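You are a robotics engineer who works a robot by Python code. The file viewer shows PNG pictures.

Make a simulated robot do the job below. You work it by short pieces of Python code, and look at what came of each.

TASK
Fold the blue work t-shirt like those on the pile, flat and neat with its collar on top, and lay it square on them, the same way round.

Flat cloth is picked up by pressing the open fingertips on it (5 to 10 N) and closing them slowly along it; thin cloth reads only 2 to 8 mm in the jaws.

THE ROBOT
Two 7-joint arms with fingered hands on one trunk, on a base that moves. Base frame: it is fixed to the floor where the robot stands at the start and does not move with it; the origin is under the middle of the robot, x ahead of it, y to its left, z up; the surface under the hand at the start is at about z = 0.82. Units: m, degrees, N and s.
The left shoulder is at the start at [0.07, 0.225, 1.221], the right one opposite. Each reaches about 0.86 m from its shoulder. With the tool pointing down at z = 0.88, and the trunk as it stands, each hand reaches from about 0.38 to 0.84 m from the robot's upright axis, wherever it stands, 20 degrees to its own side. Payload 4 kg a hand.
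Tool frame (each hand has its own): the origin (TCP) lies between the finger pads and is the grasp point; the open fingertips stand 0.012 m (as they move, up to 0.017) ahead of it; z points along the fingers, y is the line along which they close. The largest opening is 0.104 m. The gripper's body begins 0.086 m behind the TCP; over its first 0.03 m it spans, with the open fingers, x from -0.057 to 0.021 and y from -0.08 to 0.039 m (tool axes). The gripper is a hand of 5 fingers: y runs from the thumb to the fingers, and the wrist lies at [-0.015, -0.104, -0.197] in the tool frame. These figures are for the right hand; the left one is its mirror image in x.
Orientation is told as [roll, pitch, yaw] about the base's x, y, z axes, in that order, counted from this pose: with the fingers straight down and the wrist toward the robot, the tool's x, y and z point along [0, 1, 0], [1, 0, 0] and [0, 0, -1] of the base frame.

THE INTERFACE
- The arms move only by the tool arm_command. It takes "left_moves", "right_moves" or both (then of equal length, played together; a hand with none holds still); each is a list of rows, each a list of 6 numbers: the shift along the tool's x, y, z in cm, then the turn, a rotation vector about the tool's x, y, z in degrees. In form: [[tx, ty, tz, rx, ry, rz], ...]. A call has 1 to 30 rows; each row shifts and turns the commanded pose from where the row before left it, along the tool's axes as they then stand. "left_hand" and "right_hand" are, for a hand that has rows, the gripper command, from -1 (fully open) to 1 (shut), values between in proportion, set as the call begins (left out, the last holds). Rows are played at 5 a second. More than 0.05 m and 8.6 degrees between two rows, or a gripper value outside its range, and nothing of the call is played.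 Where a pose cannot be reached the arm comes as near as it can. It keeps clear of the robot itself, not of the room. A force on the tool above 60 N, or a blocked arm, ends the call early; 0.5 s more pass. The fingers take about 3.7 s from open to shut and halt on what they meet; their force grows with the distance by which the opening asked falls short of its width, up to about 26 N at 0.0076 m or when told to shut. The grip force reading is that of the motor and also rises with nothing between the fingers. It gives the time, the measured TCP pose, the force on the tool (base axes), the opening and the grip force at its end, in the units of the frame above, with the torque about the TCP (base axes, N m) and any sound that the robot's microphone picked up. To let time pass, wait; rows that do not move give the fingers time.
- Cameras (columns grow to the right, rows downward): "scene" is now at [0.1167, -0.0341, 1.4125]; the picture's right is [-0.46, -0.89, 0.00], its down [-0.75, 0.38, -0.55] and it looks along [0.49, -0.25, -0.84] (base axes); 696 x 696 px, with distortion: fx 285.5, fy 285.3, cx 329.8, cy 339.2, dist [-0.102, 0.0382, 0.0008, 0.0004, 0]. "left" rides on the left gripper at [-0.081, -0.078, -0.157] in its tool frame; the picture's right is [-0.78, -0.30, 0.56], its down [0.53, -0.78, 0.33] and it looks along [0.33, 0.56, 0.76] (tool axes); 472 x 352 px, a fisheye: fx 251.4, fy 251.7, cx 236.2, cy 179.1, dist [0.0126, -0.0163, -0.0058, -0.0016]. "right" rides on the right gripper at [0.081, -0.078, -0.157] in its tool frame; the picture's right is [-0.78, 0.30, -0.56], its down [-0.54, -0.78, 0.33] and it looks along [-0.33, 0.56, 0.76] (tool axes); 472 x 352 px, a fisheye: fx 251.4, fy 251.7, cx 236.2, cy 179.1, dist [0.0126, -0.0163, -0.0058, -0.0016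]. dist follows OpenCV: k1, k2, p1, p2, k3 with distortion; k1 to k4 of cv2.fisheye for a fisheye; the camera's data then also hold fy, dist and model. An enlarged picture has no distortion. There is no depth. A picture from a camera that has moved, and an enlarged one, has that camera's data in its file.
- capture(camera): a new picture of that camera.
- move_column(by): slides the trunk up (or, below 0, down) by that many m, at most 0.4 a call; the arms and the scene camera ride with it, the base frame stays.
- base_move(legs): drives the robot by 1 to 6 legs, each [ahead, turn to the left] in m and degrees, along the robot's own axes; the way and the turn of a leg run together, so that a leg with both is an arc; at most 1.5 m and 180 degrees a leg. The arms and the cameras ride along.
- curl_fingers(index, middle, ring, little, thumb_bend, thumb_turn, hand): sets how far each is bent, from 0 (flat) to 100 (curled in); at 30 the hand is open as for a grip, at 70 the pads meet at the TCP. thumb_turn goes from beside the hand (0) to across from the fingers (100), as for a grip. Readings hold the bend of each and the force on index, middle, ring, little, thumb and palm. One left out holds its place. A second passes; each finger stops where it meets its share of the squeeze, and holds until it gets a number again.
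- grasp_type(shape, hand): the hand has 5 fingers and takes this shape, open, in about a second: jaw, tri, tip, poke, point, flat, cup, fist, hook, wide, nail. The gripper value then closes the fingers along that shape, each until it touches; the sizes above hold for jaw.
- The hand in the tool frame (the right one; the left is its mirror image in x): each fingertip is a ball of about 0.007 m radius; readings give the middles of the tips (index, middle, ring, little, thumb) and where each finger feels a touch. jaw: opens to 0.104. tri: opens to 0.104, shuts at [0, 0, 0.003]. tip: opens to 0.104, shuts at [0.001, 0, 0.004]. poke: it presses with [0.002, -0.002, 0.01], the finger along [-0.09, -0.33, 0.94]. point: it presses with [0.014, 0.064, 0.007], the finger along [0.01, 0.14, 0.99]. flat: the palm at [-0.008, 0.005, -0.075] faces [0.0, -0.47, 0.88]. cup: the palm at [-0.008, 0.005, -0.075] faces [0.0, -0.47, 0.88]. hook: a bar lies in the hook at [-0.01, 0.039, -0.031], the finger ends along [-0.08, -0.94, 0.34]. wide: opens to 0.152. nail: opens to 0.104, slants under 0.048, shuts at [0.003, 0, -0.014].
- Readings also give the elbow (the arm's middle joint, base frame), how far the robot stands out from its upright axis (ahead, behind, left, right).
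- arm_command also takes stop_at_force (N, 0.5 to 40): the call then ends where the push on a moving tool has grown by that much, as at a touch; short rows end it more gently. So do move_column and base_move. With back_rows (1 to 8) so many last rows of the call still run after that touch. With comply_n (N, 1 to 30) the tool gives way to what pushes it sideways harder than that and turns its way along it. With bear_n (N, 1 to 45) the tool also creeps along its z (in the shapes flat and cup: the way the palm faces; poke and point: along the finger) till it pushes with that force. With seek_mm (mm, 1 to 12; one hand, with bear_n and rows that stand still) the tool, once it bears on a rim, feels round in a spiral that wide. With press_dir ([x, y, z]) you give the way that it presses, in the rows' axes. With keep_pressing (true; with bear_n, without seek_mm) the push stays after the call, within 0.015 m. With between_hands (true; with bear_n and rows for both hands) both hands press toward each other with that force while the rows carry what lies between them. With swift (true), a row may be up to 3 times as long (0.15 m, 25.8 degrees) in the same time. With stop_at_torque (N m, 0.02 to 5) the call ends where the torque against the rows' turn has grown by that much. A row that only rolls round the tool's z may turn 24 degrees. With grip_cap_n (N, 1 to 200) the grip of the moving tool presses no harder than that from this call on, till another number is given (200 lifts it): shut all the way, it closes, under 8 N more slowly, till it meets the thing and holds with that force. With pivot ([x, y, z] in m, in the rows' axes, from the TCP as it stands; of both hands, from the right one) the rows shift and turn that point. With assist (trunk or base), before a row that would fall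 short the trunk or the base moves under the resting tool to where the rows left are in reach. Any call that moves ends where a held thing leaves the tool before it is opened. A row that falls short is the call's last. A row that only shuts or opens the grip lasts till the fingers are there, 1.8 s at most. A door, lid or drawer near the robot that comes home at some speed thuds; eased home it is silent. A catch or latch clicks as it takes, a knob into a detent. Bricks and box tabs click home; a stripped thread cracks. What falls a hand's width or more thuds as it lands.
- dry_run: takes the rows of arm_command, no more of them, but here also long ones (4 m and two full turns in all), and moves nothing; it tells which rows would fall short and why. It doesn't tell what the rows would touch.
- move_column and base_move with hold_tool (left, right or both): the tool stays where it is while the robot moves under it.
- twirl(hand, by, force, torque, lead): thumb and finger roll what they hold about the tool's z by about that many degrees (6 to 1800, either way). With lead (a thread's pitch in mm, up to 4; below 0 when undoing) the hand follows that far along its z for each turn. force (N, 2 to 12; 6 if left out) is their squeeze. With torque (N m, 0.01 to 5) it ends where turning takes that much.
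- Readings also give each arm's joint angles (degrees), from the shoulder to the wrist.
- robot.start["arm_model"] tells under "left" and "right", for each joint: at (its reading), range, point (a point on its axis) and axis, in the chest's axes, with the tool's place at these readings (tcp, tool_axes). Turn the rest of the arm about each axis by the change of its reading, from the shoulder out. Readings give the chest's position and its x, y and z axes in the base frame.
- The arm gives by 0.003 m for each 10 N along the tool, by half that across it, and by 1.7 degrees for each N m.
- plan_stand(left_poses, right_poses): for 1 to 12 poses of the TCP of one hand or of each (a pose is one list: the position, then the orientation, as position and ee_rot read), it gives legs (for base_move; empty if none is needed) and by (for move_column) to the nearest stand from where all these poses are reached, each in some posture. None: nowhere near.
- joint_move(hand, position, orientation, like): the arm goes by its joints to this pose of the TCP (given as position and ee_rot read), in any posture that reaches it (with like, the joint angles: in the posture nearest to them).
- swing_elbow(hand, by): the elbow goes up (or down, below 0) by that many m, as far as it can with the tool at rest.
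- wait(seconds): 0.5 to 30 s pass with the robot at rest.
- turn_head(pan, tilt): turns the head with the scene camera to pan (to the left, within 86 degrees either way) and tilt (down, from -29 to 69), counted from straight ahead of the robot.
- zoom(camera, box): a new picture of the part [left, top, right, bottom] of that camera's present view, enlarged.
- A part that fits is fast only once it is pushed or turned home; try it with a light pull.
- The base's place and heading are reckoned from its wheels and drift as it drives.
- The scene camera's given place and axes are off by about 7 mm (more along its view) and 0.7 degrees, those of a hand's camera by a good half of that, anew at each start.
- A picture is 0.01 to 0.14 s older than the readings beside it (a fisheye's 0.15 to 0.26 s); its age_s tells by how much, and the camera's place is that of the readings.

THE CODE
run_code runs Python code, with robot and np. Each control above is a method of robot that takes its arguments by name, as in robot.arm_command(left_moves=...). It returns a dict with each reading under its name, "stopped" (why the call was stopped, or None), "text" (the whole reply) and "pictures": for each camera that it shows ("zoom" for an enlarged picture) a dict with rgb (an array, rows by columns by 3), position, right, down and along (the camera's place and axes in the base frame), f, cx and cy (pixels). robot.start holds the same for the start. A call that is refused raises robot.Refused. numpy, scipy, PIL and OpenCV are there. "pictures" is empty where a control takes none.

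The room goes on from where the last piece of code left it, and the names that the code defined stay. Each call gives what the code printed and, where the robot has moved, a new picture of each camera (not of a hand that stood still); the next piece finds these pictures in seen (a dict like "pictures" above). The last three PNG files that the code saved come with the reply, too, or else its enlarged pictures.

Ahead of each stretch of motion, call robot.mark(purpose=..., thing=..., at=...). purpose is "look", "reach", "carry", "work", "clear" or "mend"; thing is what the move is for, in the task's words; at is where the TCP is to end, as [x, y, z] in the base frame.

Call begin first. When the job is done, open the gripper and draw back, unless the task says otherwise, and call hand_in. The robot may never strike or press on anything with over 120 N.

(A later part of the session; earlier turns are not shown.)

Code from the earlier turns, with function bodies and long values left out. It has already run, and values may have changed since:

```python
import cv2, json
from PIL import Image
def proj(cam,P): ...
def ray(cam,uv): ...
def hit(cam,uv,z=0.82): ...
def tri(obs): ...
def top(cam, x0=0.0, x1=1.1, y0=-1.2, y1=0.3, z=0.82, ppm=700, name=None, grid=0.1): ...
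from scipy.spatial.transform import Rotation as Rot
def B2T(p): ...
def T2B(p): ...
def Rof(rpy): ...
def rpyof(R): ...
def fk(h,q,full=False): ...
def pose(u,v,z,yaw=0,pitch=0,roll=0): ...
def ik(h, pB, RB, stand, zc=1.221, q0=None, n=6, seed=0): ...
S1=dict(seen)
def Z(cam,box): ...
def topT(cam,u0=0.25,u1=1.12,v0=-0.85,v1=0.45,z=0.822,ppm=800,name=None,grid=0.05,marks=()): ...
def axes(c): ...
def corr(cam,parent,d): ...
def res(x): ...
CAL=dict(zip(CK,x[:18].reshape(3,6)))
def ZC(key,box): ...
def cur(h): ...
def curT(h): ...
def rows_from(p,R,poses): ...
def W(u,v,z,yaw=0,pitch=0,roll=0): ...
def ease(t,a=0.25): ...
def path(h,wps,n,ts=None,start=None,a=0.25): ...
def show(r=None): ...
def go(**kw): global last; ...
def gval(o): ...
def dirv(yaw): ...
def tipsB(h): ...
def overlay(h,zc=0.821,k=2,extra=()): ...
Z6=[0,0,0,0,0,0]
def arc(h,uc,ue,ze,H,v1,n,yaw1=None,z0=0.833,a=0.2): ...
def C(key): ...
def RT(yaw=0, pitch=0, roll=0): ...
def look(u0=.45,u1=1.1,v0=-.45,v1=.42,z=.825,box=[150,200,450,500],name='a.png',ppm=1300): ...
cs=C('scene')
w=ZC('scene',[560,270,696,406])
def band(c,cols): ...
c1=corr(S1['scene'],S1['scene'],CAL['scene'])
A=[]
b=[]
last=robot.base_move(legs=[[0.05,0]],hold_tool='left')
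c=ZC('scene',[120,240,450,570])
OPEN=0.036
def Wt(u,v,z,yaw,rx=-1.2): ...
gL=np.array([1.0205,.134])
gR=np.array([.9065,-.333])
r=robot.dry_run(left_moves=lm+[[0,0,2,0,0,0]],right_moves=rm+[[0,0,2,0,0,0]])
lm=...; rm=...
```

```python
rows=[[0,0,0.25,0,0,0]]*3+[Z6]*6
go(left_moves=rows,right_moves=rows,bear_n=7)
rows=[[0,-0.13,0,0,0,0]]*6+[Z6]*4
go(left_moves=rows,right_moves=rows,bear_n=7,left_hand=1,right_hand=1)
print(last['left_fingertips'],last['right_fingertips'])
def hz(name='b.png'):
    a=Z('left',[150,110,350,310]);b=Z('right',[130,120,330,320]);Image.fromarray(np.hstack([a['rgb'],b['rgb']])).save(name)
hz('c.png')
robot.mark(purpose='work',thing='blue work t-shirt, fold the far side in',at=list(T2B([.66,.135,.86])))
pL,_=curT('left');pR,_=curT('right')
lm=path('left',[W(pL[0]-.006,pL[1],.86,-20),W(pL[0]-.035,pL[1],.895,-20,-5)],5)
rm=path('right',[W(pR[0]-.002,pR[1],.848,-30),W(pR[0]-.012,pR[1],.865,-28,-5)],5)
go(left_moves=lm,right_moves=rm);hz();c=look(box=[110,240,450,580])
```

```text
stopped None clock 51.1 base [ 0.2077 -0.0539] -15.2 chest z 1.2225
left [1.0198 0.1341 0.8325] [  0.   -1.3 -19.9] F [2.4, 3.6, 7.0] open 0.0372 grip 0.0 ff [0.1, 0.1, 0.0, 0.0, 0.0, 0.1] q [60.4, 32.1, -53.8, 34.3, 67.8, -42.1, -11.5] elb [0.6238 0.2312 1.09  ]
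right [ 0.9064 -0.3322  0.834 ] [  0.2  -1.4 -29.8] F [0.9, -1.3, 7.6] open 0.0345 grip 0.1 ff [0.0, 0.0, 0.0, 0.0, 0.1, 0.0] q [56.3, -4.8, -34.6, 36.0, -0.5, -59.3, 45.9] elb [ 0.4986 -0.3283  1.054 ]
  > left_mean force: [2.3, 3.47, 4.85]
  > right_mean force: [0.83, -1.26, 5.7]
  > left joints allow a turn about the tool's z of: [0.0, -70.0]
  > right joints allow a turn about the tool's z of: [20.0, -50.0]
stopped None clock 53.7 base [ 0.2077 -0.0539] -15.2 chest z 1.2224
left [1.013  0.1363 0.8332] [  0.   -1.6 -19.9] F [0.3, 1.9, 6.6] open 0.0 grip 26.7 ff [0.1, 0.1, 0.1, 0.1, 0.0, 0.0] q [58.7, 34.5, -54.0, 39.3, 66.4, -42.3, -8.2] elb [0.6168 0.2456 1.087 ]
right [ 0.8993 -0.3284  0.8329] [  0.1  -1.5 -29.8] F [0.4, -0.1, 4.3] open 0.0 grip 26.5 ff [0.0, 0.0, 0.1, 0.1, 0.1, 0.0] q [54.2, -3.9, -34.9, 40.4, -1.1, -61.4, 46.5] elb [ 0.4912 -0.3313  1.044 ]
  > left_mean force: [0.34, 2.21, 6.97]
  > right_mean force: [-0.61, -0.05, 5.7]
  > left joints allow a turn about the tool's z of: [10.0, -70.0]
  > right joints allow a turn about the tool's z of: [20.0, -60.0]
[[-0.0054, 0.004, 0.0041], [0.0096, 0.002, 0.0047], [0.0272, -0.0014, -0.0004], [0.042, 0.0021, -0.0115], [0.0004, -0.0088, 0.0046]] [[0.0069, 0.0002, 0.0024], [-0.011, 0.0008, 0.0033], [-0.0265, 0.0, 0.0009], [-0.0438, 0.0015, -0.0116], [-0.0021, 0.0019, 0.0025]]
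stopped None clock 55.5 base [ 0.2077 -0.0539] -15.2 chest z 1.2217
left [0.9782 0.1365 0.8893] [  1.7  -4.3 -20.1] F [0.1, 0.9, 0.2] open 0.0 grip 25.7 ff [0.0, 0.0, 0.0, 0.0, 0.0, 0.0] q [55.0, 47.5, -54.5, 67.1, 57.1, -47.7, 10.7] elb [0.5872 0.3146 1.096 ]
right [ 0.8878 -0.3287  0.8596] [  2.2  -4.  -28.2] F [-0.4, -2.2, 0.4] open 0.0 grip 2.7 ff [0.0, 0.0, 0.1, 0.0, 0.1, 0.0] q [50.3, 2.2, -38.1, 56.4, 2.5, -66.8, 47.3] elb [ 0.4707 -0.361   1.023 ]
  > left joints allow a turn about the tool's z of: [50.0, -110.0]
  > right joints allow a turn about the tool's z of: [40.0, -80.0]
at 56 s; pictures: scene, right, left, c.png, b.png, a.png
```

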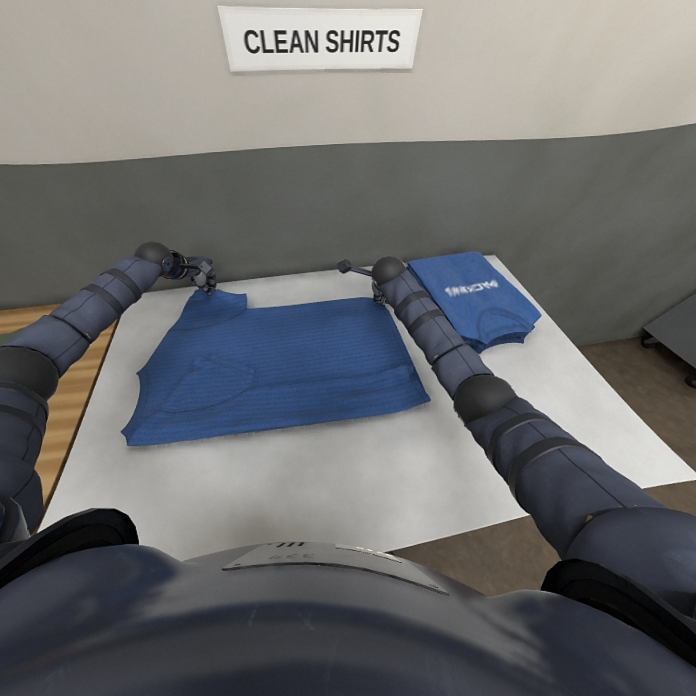

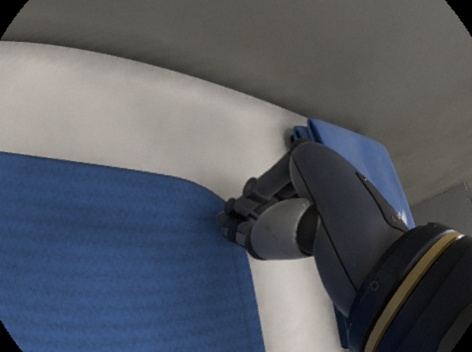

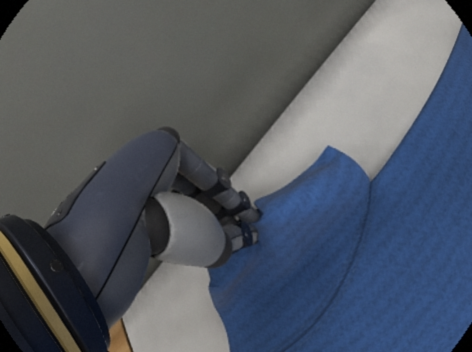

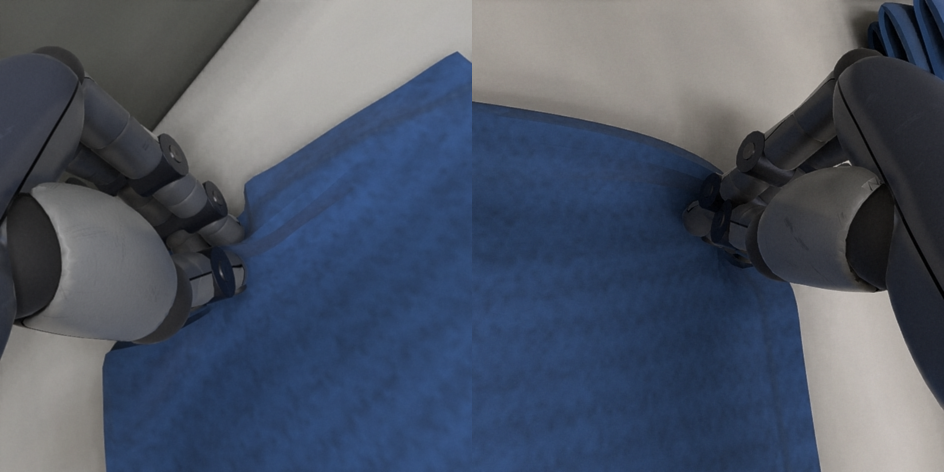

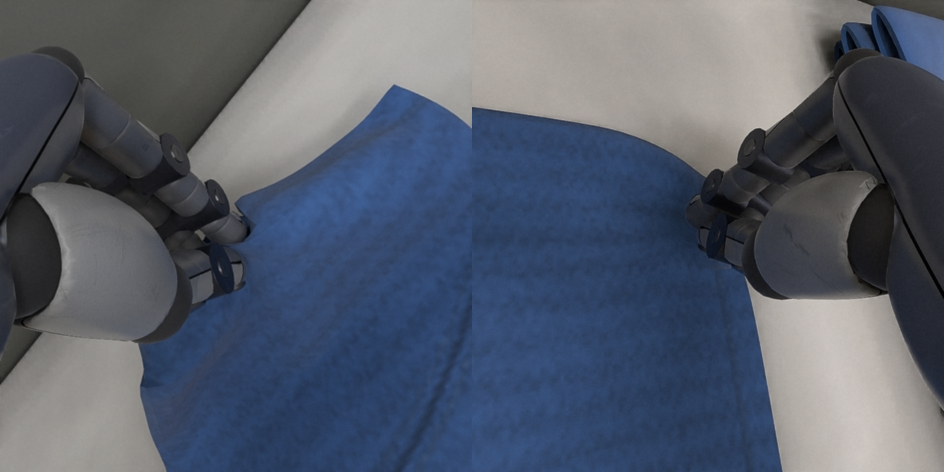

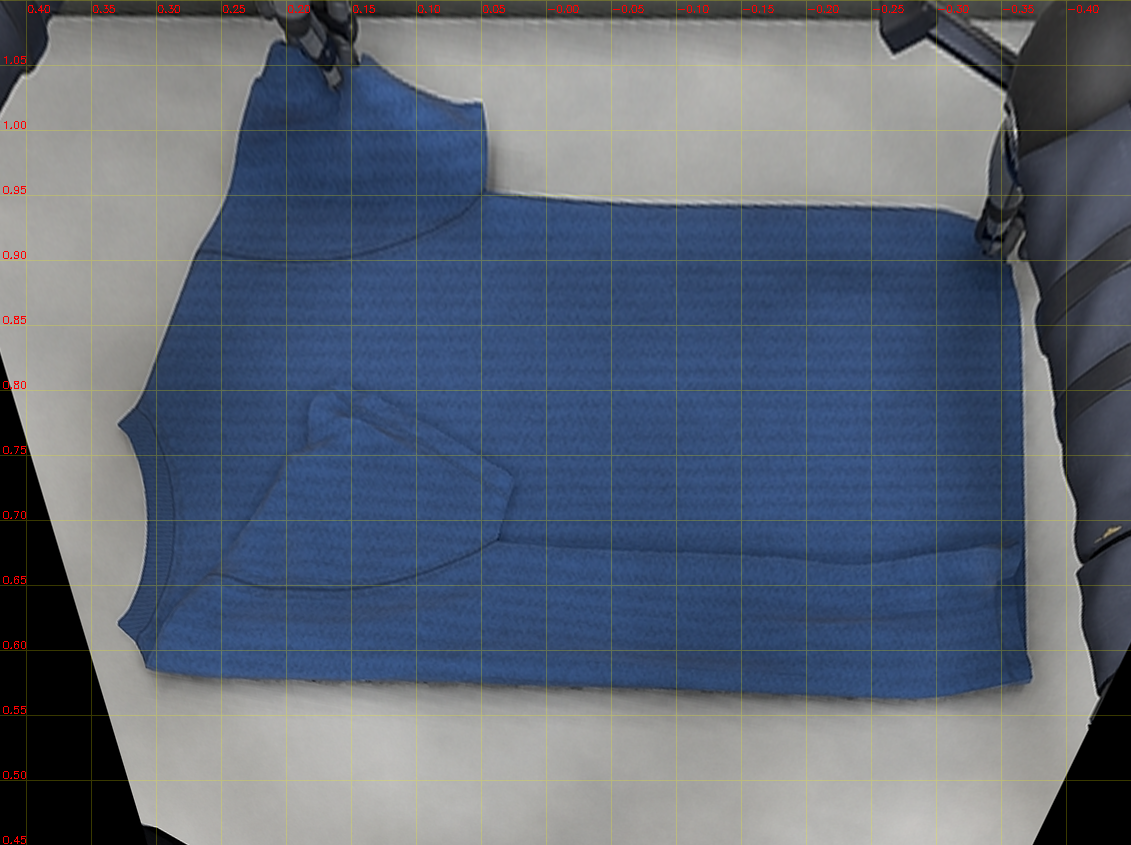

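```python
print(last['right_fingertips'],last['right_bend'])
a=Z('scene',[345,265,415,335]);b=Z('right',[180,165,290,275])
Image.fromarray(np.hstack([a['rgb'],cv2.resize(b['rgb'],(696,696))])).save('a.png')
l=Z('left',[330,0,472,140]);Image.fromarray(l['rgb']).save('b.png')
```

```text
[[0.0076, 0.0029, 0.0049], [-0.0114, 0.0026, 0.0039], [-0.0268, 0.0027, 0.0023], [-0.0422, 0.0046, -0.0119], [-0.0014, -0.002, 0.0023]] [69.0, 71.0, 71.0, 71.0, 70.0, 100.0]
at 56 s; pictures: a.png, b.png
```

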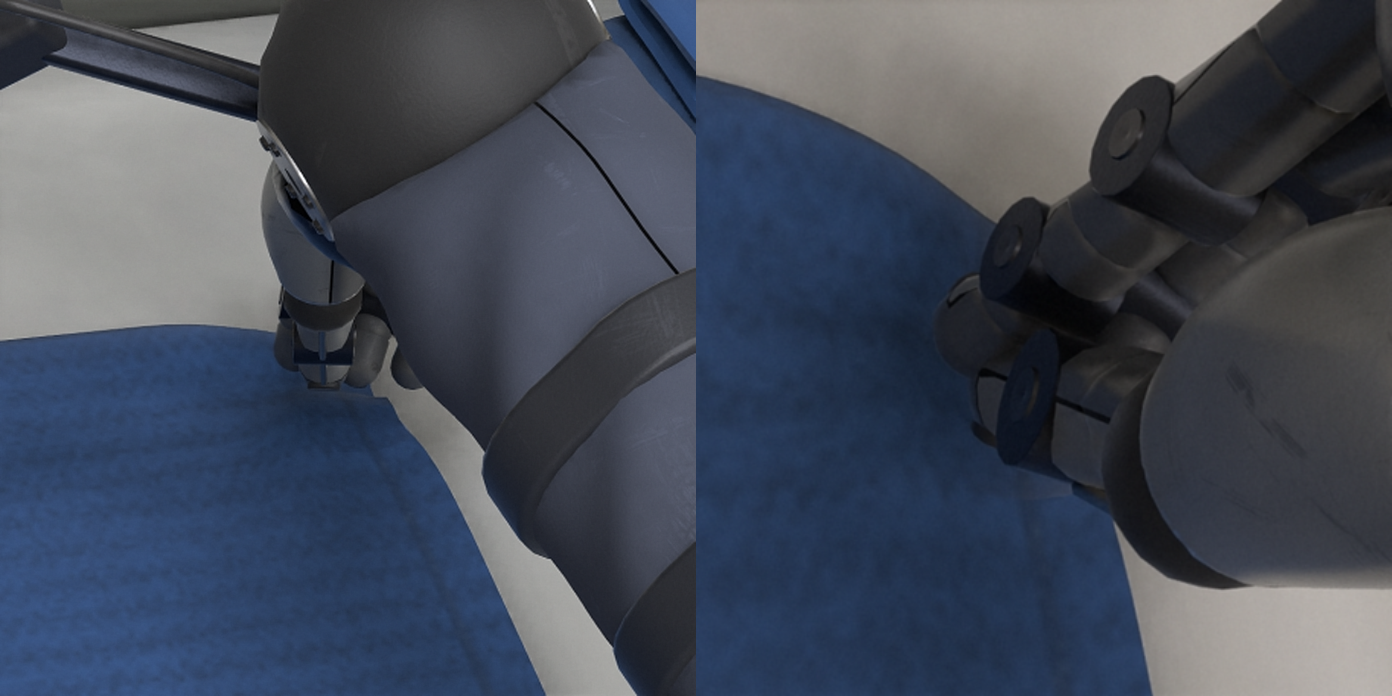

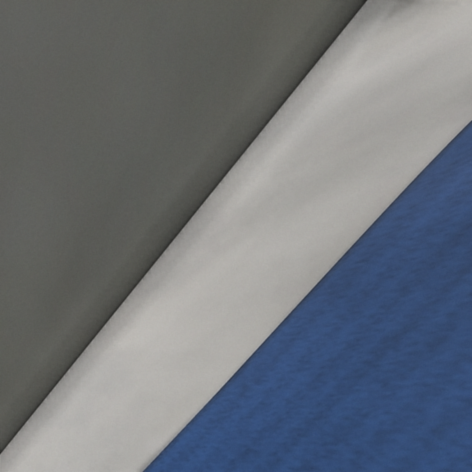

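```python
a=ZC('scene',[345,265,415,335]);b=ZC('right',[180,165,290,275]);k=472/696
p,e=tri([(a,(386,398)),(b,((1075-696)*k,487*k))]);print(B2T(p),e)
print(B2T(tipsB('right')))
for z in(.822,.835,.845):print(z,B2T(hit(a,(386,398),z)),B2T(hit(a,(276,331),z)),B2T(hit(a,(180,324),z)),B2T(hit(b,((990-696)*k,220*k),z)))
b=ZC('right',[140,130,300,290])
def br(im,g=2.0): return (255*np.clip(im/255.*g,0,1)**0.8).astype(np.uint8)
Image.fromarray(np.hstack([br(ZC('scene',[355,280,405,330])['rgb']),cv2.resize(br(b['rgb']),(696,696))])).save('a.png')
```

```text
[ 0.8746 -0.3457  0.8443] [0.00361201969511479, 0.0036120196951149627]
[[ 0.8943 -0.3234  0.8552]
 [ 0.885  -0.34    0.8555]
 [ 0.8777 -0.3536  0.8565]
 [ 0.871  -0.3681  0.8702]
 [ 0.8855 -0.329   0.8571]]
0.822 [ 0.8986 -0.3596  0.822 ] [ 0.9329 -0.3345  0.822 ] [ 0.9412 -0.3057  0.822 ] [ 0.9213 -0.3484  0.822 ]
0.835 [ 0.8863 -0.3537  0.835 ] [ 0.9199 -0.3291  0.835 ] [ 0.928 -0.301  0.835] [ 0.9161 -0.3397  0.835 ]
0.845 [ 0.8768 -0.3491  0.845 ] [ 0.9099 -0.325   0.845 ] [ 0.9178 -0.2974  0.845 ] [ 0.9121 -0.333   0.845 ]
at 56 s; pictures: a.png
```

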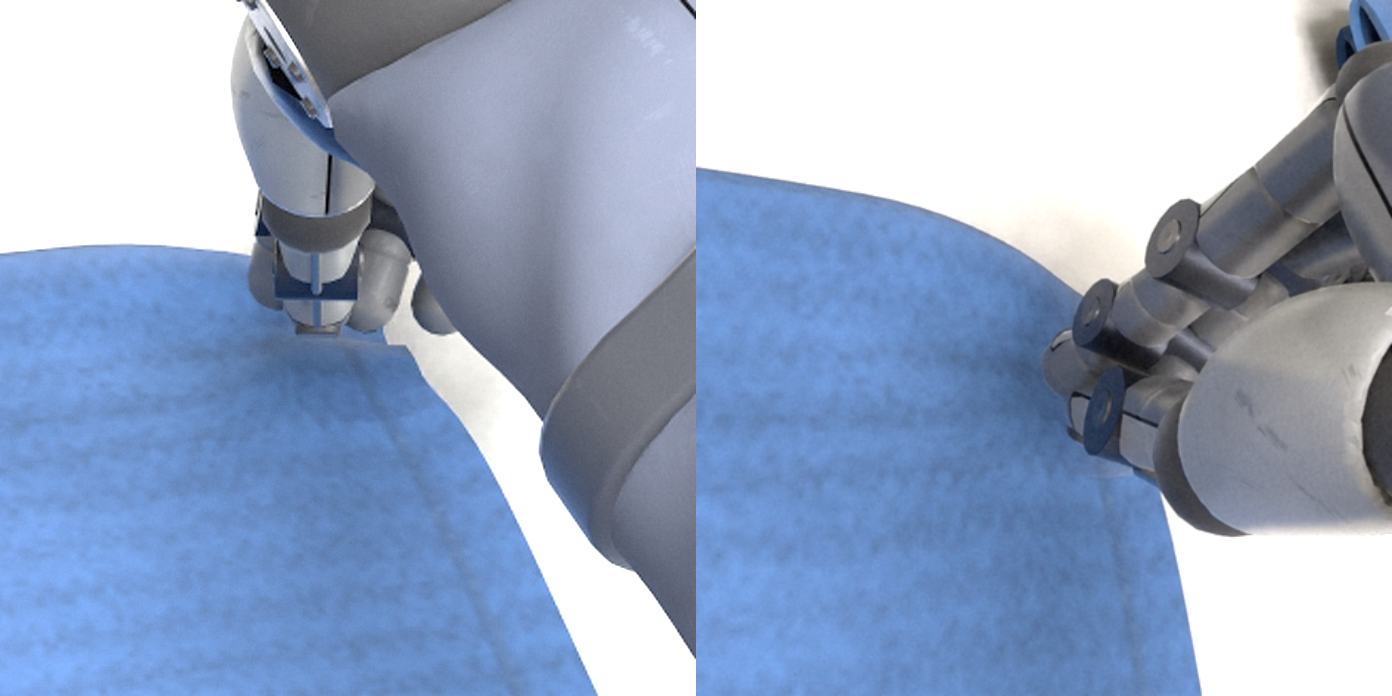

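```python
robot.mark(purpose='mend',thing='blue work t-shirt, far hem corner',at=list(T2B([.899,-.322,.833])))
rm=path('right',[Wt(.897,-.323,.868,-25),Wt(.899,-.322,.864,-25)],7)
go(right_moves=rm,right_hand=gval(.048))
Image.fromarray(br(overlay('right')[200:,200:800],1.5)).save('a.png')
print(B2T(tipsB('right')))
```

```text
stopped None clock 57.5 base [ 0.2077 -0.0539] -15.2 chest z 1.2217
left [0.9782 0.1364 0.8892] [  1.7  -4.3 -20.1] F [0.1, 0.9, 0.2] open 0.0 grip 25.7 ff [0.1, 0.0, 0.0, 0.0, 0.0, 0.1] q [55.0, 47.5, -54.5, 67.0, 57.2, -47.7, 10.7] elb [0.5872 0.3146 1.096 ]
right [ 0.8995 -0.3221  0.8643] [  0.3  -1.5 -25.2] F [1.7, -0.8, -1.6] open 0.0483 grip 0.0 ff [0.1, 0.0, 0.0, 0.0, 0.0, 0.0] q [54.8, -0.6, -38.0, 48.5, 5.4, -65.8, 42.4] elb [ 0.4887 -0.3495  1.044 ]
  > right joints allow a turn about the tool's z of: [30.0, -60.0]
[[ 0.9308 -0.3299  0.861 ]
 [ 0.9235 -0.3457  0.8613]
 [ 0.9158 -0.3608  0.8658]
 [ 0.9126 -0.375   0.8771]
 [ 0.8709 -0.3089  0.8601]]
at 58 s; pictures: scene, right, a.png
```

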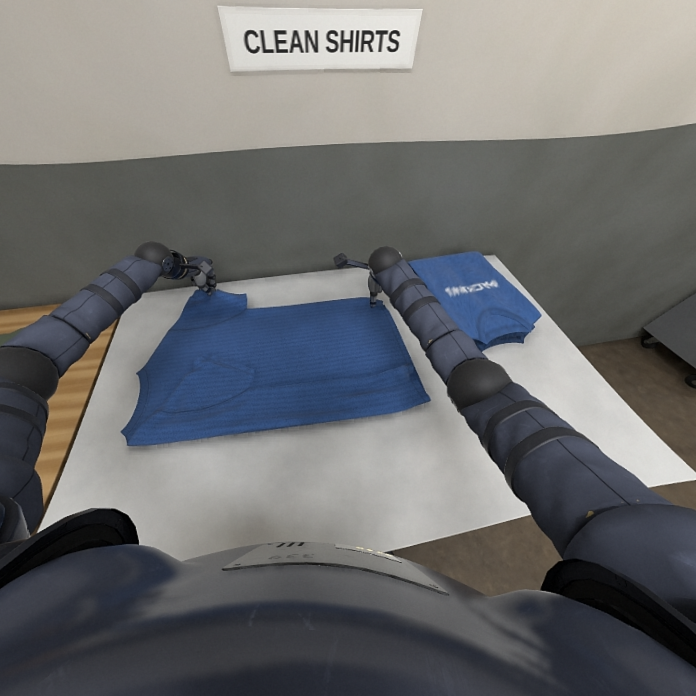

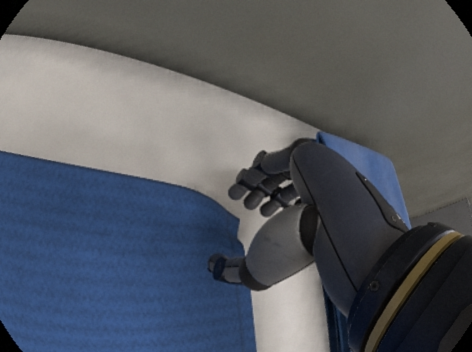

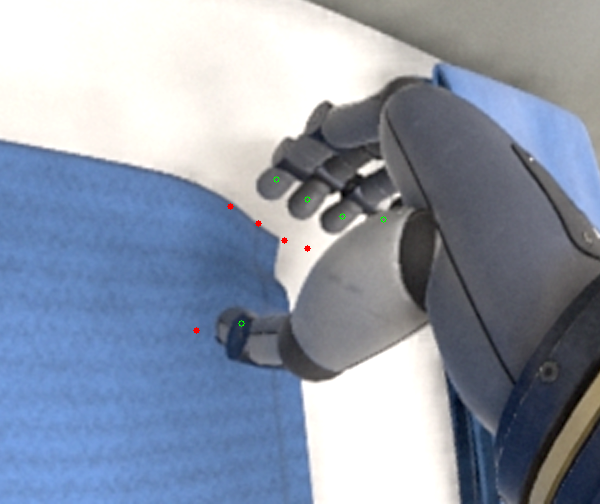

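```python
rows=[[0.1,-0.24,0.5,0,0,0]]*3+[Z6]*7
go(right_moves=rows,bear_n=9)
rows=[[0,-0.06,0,0,0,0]]*7+[Z6]*5
go(right_moves=rows,bear_n=9,right_hand=1)
print(last['right_fingertips'])
b1=Z('right',[140,130,300,290])
pR,_=curT('right')
rm=path('right',[W(pR[0]-.002,pR[1],.848,-25),W(pR[0]-.012,pR[1],.866,-24,-5)],4)
go(right_moves=rm);print(last['right_fingertips'])
b2=Z('right',[140,130,300,290])
Image.fromarray(br(np.hstack([b1['rgb'],b2['rgb']]),1.5)).save('a.png')
Image.fromarray(br(Z('scene',[340,265,420,345])['rgb'],1.3)).save('b.png')
```

```text
stopped None clock 59.7 base [ 0.2077 -0.0539] -15.2 chest z 1.2218
left [0.977  0.1367 0.89  ] [  1.7  -4.3 -20.1] F [0.1, 1.0, 0.0] open 0.0 grip 26.0 ff [0.0, 0.0, 0.0, 0.0, 0.0, 0.0] q [55.0, 47.5, -54.5, 67.0, 57.2, -47.7, 10.7] elb [0.5872 0.3146 1.096 ]
right [ 0.8947 -0.3165  0.8338] [  0.2  -1.3 -25.1] F [0.4, -1.4, 8.8] open 0.0474 grip 0.0 ff [0.0, 0.1, 0.0, 0.0, 0.1, 0.0] q [53.2, -1.7, -38.6, 45.1, 3.9, -61.9, 43.6] elb [ 0.4858 -0.3421  1.037 ]
  > left_mean force: [0.06, 0.96, 0.09]
  > right_mean force: [0.37, -1.16, 6.75]
  > right joints allow a turn about the tool's z of: [30.0, -60.0]
stopped None clock 64.1 base [ 0.2077 -0.0539] -15.2 chest z 1.2218
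left [0.9772 0.1368 0.8901] [  1.7  -4.3 -20.1] F [-0.1, 1.2, -0.3] open 0.0 grip 26.0 ff [0.1, 0.0, 0.0, 0.0, 0.0, 0.0] q [55.0, 47.5, -54.5, 67.0, 57.2, -47.7, 10.7] elb [0.5872 0.3146 1.096 ]
right [ 0.8926 -0.3146  0.8331] [  0.2  -2.  -25.1] F [1.1, -3.3, 9.7] open 0.0 grip 26.3 ff [0.0, 0.0, 0.1, 0.0, 0.1, 0.0] q [52.2, -1.3, -38.8, 46.9, 3.1, -62.2, 44.3] elb [ 0.4817 -0.3426  1.032 ]
  > left_mean force: [-0.19, 1.17, -0.25]
  > right_mean force: [0.93, -2.97, 9.09]
  > right joints allow a turn about the tool's z of: [30.0, -60.0]
[[0.0056, 0.0017, 0.003], [-0.0069, 0.0018, 0.0032], [-0.0277, -0.0009, 0.001], [-0.0426, 0.0012, -0.0121], [0.0001, -0.0136, 0.0019]]
stopped None clock 66.1 base [ 0.2077 -0.0539] -15.2 chest z 1.2217
left [0.9782 0.1364 0.8892] [  1.7  -4.3 -20.1] F [-0.1, 1.0, -1.0] open 0.0 grip 26.2 ff [0.1, 0.0, 0.1, 0.1, 0.0, 0.0] q [55.0, 47.5, -54.5, 67.0, 57.2, -47.7, 10.7] elb [0.5872 0.3146 1.097 ]
right [ 0.8803 -0.3158  0.8582] [  1.7  -4.  -24.2] F [-0.9, -0.9, -1.2] open 0.0 grip 26.4 ff [0.1, 0.1, 0.0, 0.0, 0.1, 0.0] q [48.5, 2.5, -38.0, 59.7, 3.3, -67.0, 43.8] elb [ 0.4644 -0.3614  1.015 ]
  > right joints allow a turn about the tool's z of: [50.0, -80.0]
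[[0.006, 0.0009, 0.0038], [-0.0135, 0.0002, 0.0043], [-0.0277, -0.0009, 0.001], [-0.0426, 0.0012, -0.0121], [0.0001, -0.0134, 0.0037]]
at 66 s; pictures: scene, right, a.png, b.png
```

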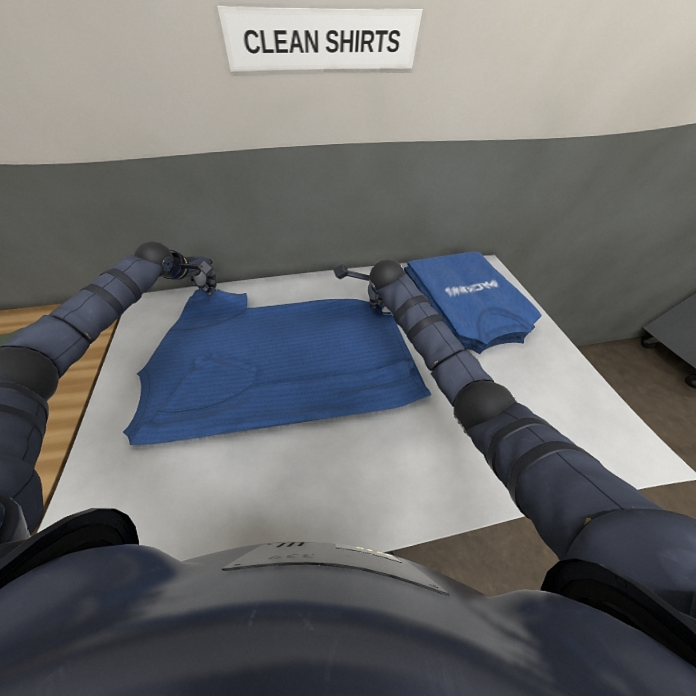

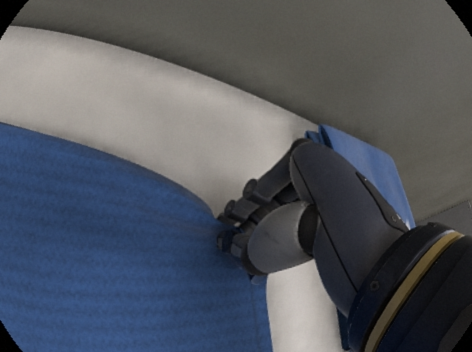

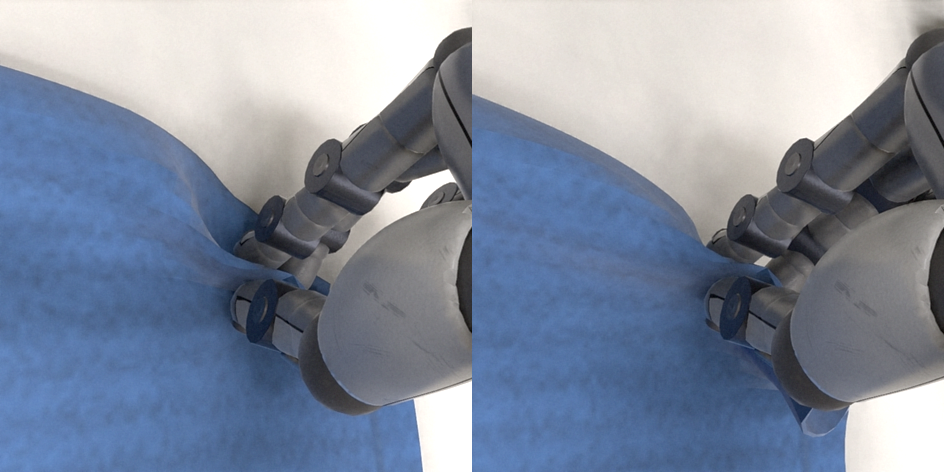

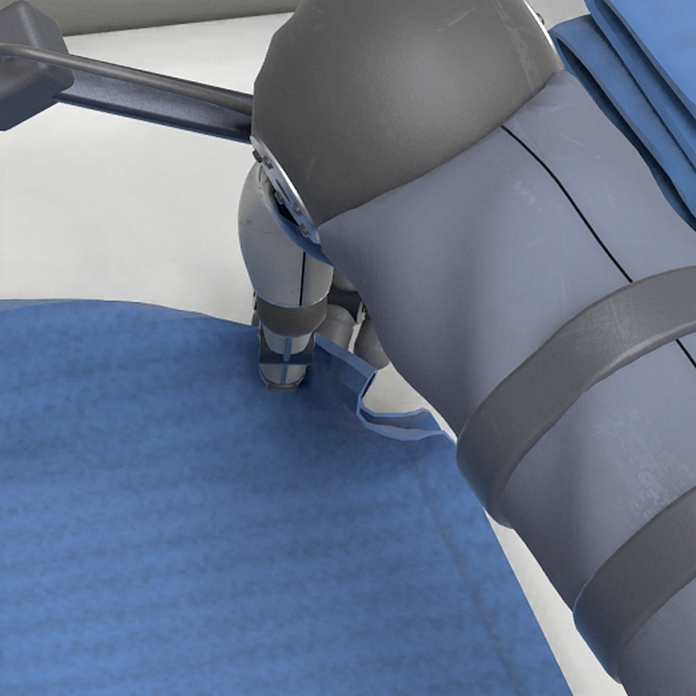

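```python
robot.mark(purpose='work',thing='blue work t-shirt, fold the far side in',at=list(T2B([.69,.135,.86])))
ts=[.25,.5,.78,1]
lm=path('left',[W(.92,.136,.94,-20,-12),W(.84,.135,.962,-20,-22),W(.745,.134,.925,-20,-33),W(.70,.133,.862,-20,-40)],17,ts=ts,a=.18)
rm=path('right',[W(.862,-.318,.875,-22,-12),W(.84,-.32,.882,-19,-21),W(.815,-.322,.870,-16,-30),W(.80,-.323,.852,-14,-36)],17,ts=ts,a=.18)
r=robot.dry_run(left_moves=lm,right_moves=rm);print(r['text'])
if 'fall short' not in r['text']:
    go(left_moves=lm,right_moves=rm);c=look(box=[110,240,450,580])
    Image.fromarray(np.hstack([Z('scene',[110,290,290,470])['rgb'],Z('scene',[280,280,440,440])['rgb']])).save('c.png')
```

```text
every row is in reach
left fingertips at the last pose, as now bent (base frame): [[0.701, -0.144, 0.86], [0.708, -0.13, 0.861], [0.714, -0.115, 0.868], [0.718, -0.101, 0.882], [0.696, -0.132, 0.855]]
right fingertips at the last pose, as now bent (base frame): [[0.628, -0.592, 0.85], [0.617, -0.607, 0.847], [0.608, -0.619, 0.847], [0.594, -0.629, 0.856], [0.616, -0.59, 0.842]]
stopped None clock 70.1 base [ 0.2077 -0.0539] -15.2 chest z 1.2213
left [0.6995 0.1334 0.8622] [ 15.7 -37.  -25.4] F [2.2, 0.6, 0.1] open 0.0 grip 26.0 ff [0.0, 0.0, 0.0, 0.0, 0.0, 0.0] q [-1.0, 73.4, -55.8, 127.8, -52.2, -59.9, 100.5] elb [0.4249 0.4403 1.111 ]
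right [ 0.7995 -0.3217  0.8521] [ 10.2 -34.8 -17.2] F [1.0, -1.9, -2.5] open 0.0 grip 26.8 ff [0.0, 0.0, 0.0, 0.0, 0.1, 0.0] q [18.6, 17.9, -35.8, 93.1, -22.6, -38.1, 59.3] elb [ 0.3051 -0.41    0.926 ]
  > left joints allow a turn about the tool's z of: [60.0, -160.0]
  > right joints allow a turn about the tool's z of: [40.0, -330.0]
at 70 s; pictures: scene, right, left, a.png, c.png
```

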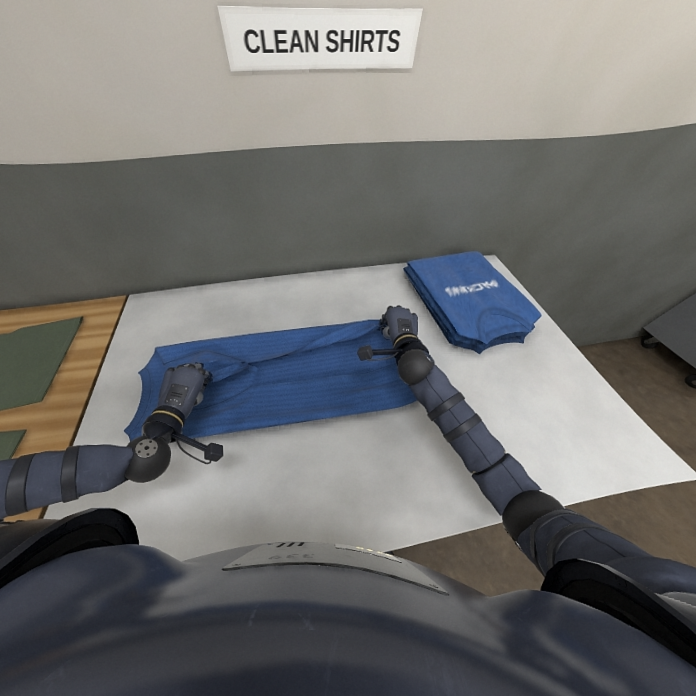

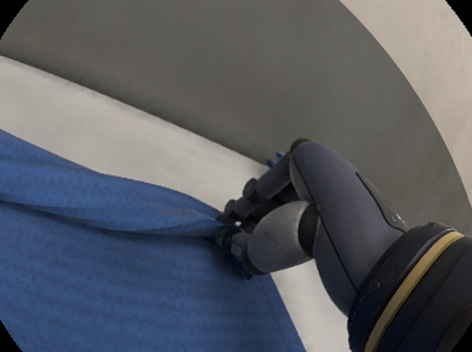

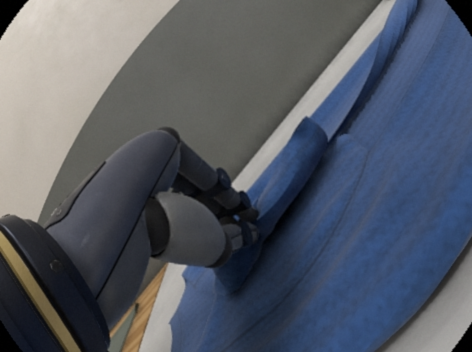

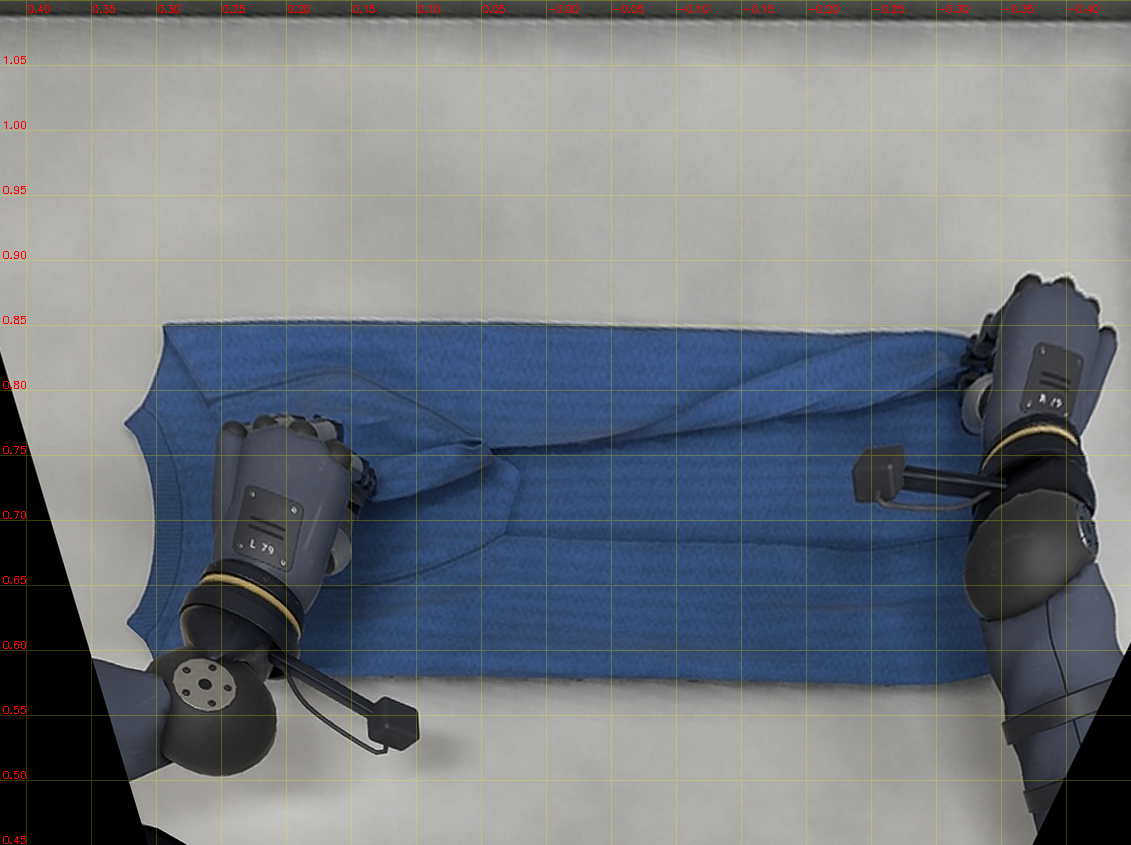

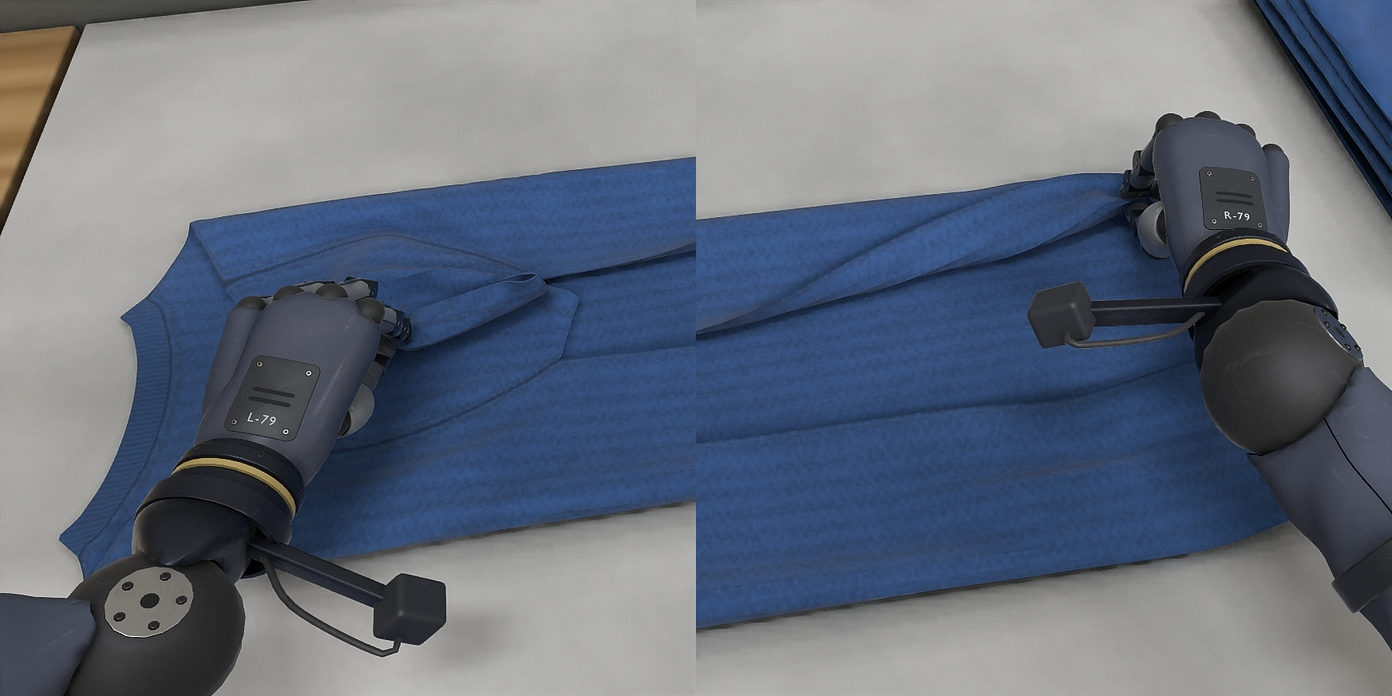

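```python
robot.mark(purpose='clear',thing='blue work t-shirt, far side',at=list(T2B([.62,.15,.92])))
ts=[.25,.5,.75,1]
lm=[Z6]*3+path('left',[W(.685,.133,.854,-25,-24),W(.655,.133,.848,-30,-8),W(.622,.133,.852,-35,-2),W(.61,.14,.915,-40,0)],16,ts=ts,a=.15)
rm=[Z6]*3+path('right',[W(.788,-.322,.847,-10,-21),W(.765,-.32,.843,-6,-6),W(.735,-.318,.846,-2,0),W(.715,-.31,.915,5,0)],16,ts=ts,a=.15)
r=robot.dry_run(left_moves=lm,right_moves=rm);print(r['text'])
if 'fall short' not in r['text']:
    go(left_moves=lm,right_moves=rm,left_hand=gval(.026),right_hand=gval(.026));c=look(box=[110,240,450,580])
    Image.fromarray(np.hstack([Z('scene',[110,290,290,470])['rgb'],Z('scene',[280,280,440,440])['rgb']])).save('c.png')
```

```text
every row is in reach
left fingertips at the last pose, as now bent (base frame): [[0.615, -0.104, 0.91], [0.627, -0.093, 0.91], [0.641, -0.083, 0.915], [0.657, -0.078, 0.927], [0.615, -0.09, 0.912]]
right fingertips at the last pose, as now bent (base frame): [[0.552, -0.549, 0.911], [0.544, -0.566, 0.911], [0.54, -0.581, 0.914], [0.537, -0.594, 0.927], [0.537, -0.549, 0.913]]
stopped None clock 75.2 base [ 0.2077 -0.0539] -15.2 chest z 1.2217
left [0.6101 0.1396 0.9146] [  0.3  -0.2 -39.9] F [-0.3, 1.8, -3.3] open 0.0274 grip 0.1 ff [0.0, 0.1, 0.0, 0.0, 0.1, 0.0] q [13.9, 100.8, -49.5, 142.6, 33.4, -31.3, 52.4] elb [0.4214 0.4572 1.271 ]
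right [ 0.7147 -0.3104  0.9151] [-0.  -0.2  5. ] F [0.0, -1.3, -0.7] open 0.0264 grip 0.1 ff [0.0, 0.0, 0.0, 0.0, 0.0, 0.1] q [39.3, 30.0, -43.3, 107.2, 32.6, -80.0, 28.5] elb [ 0.3657 -0.4915  1.004 ]
  > left joints allow a turn about the tool's z of: [10.0, 0.0]
  > right joints allow a turn about the tool's z of: [60.0, -190.0]
at 75 s; pictures: scene, right, left, a.png, c.png
```

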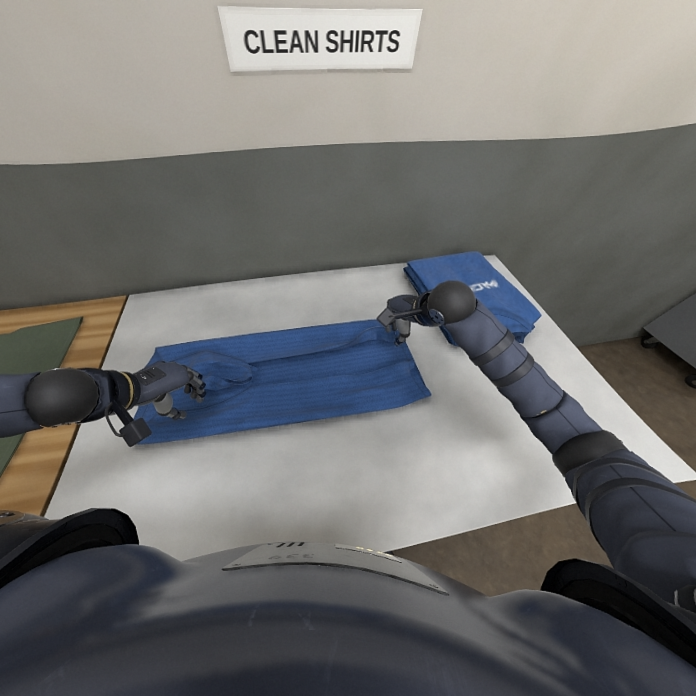

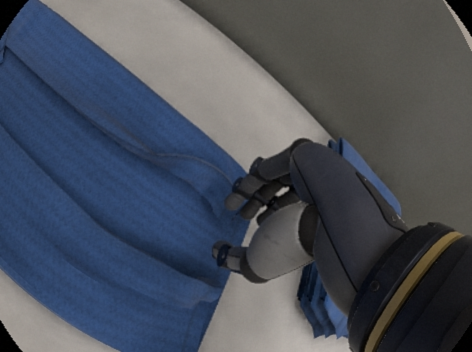

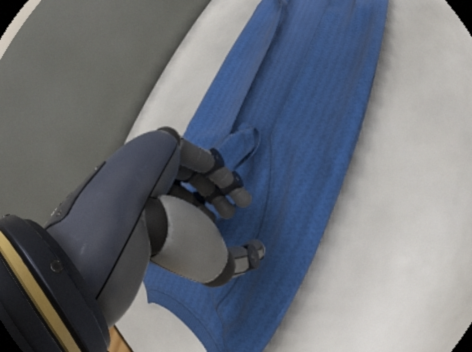

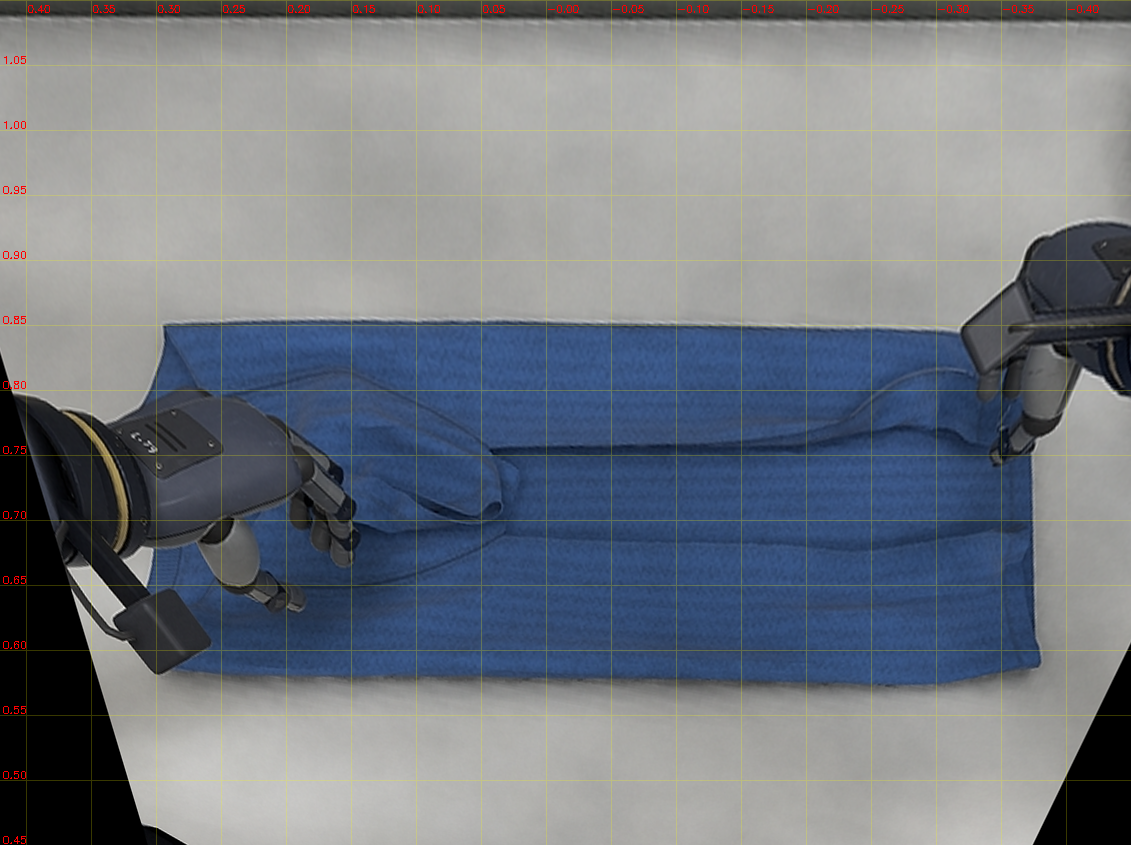

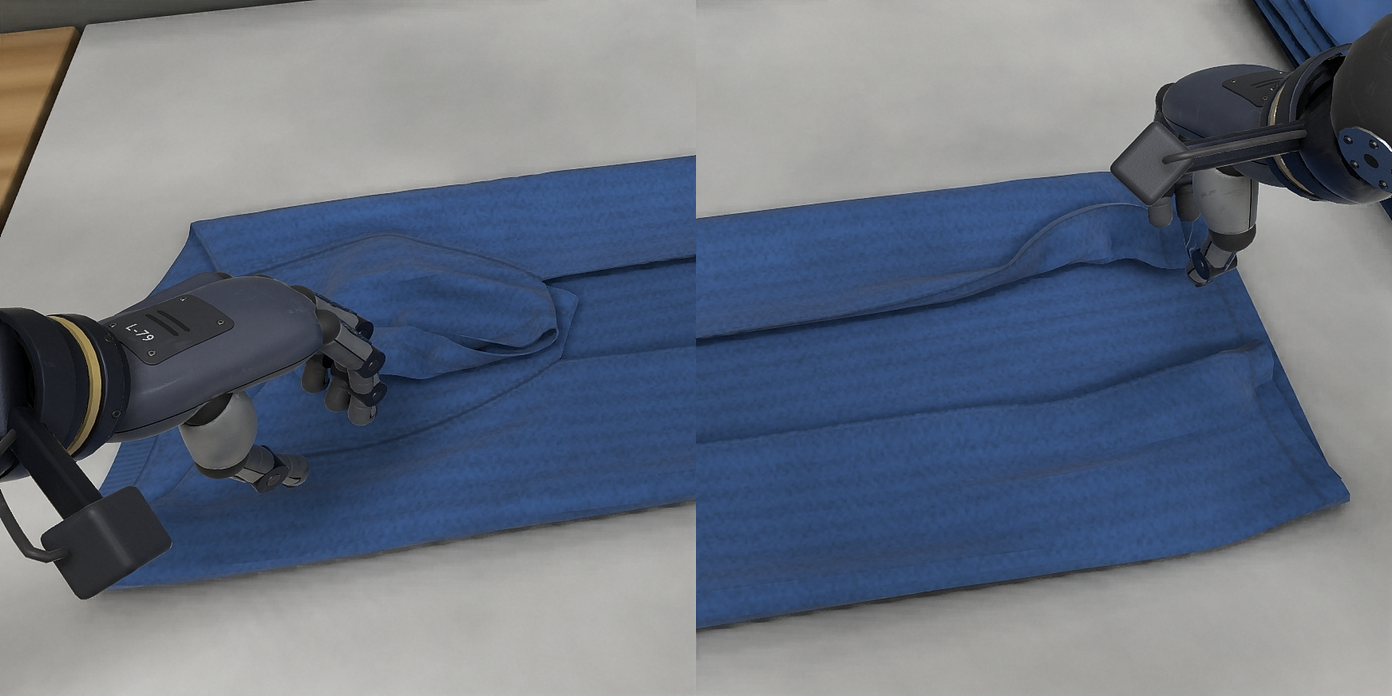

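```python
a=ZC('scene',[175,330,265,420]);b=ZC('scene',[335,295,425,385])
Image.fromarray(br(np.hstack([a['rgb'],b['rgb']]),1.5)).save('a.png')
l=ZC('left',[160,90,320,250]);r_=ZC('right',[120,110,280,270])
Image.fromarray(br(np.hstack([l['rgb'],r_['rgb']]),1.5)).save('b.png')
```

```text
at 75 s; pictures: a.png, b.png
```

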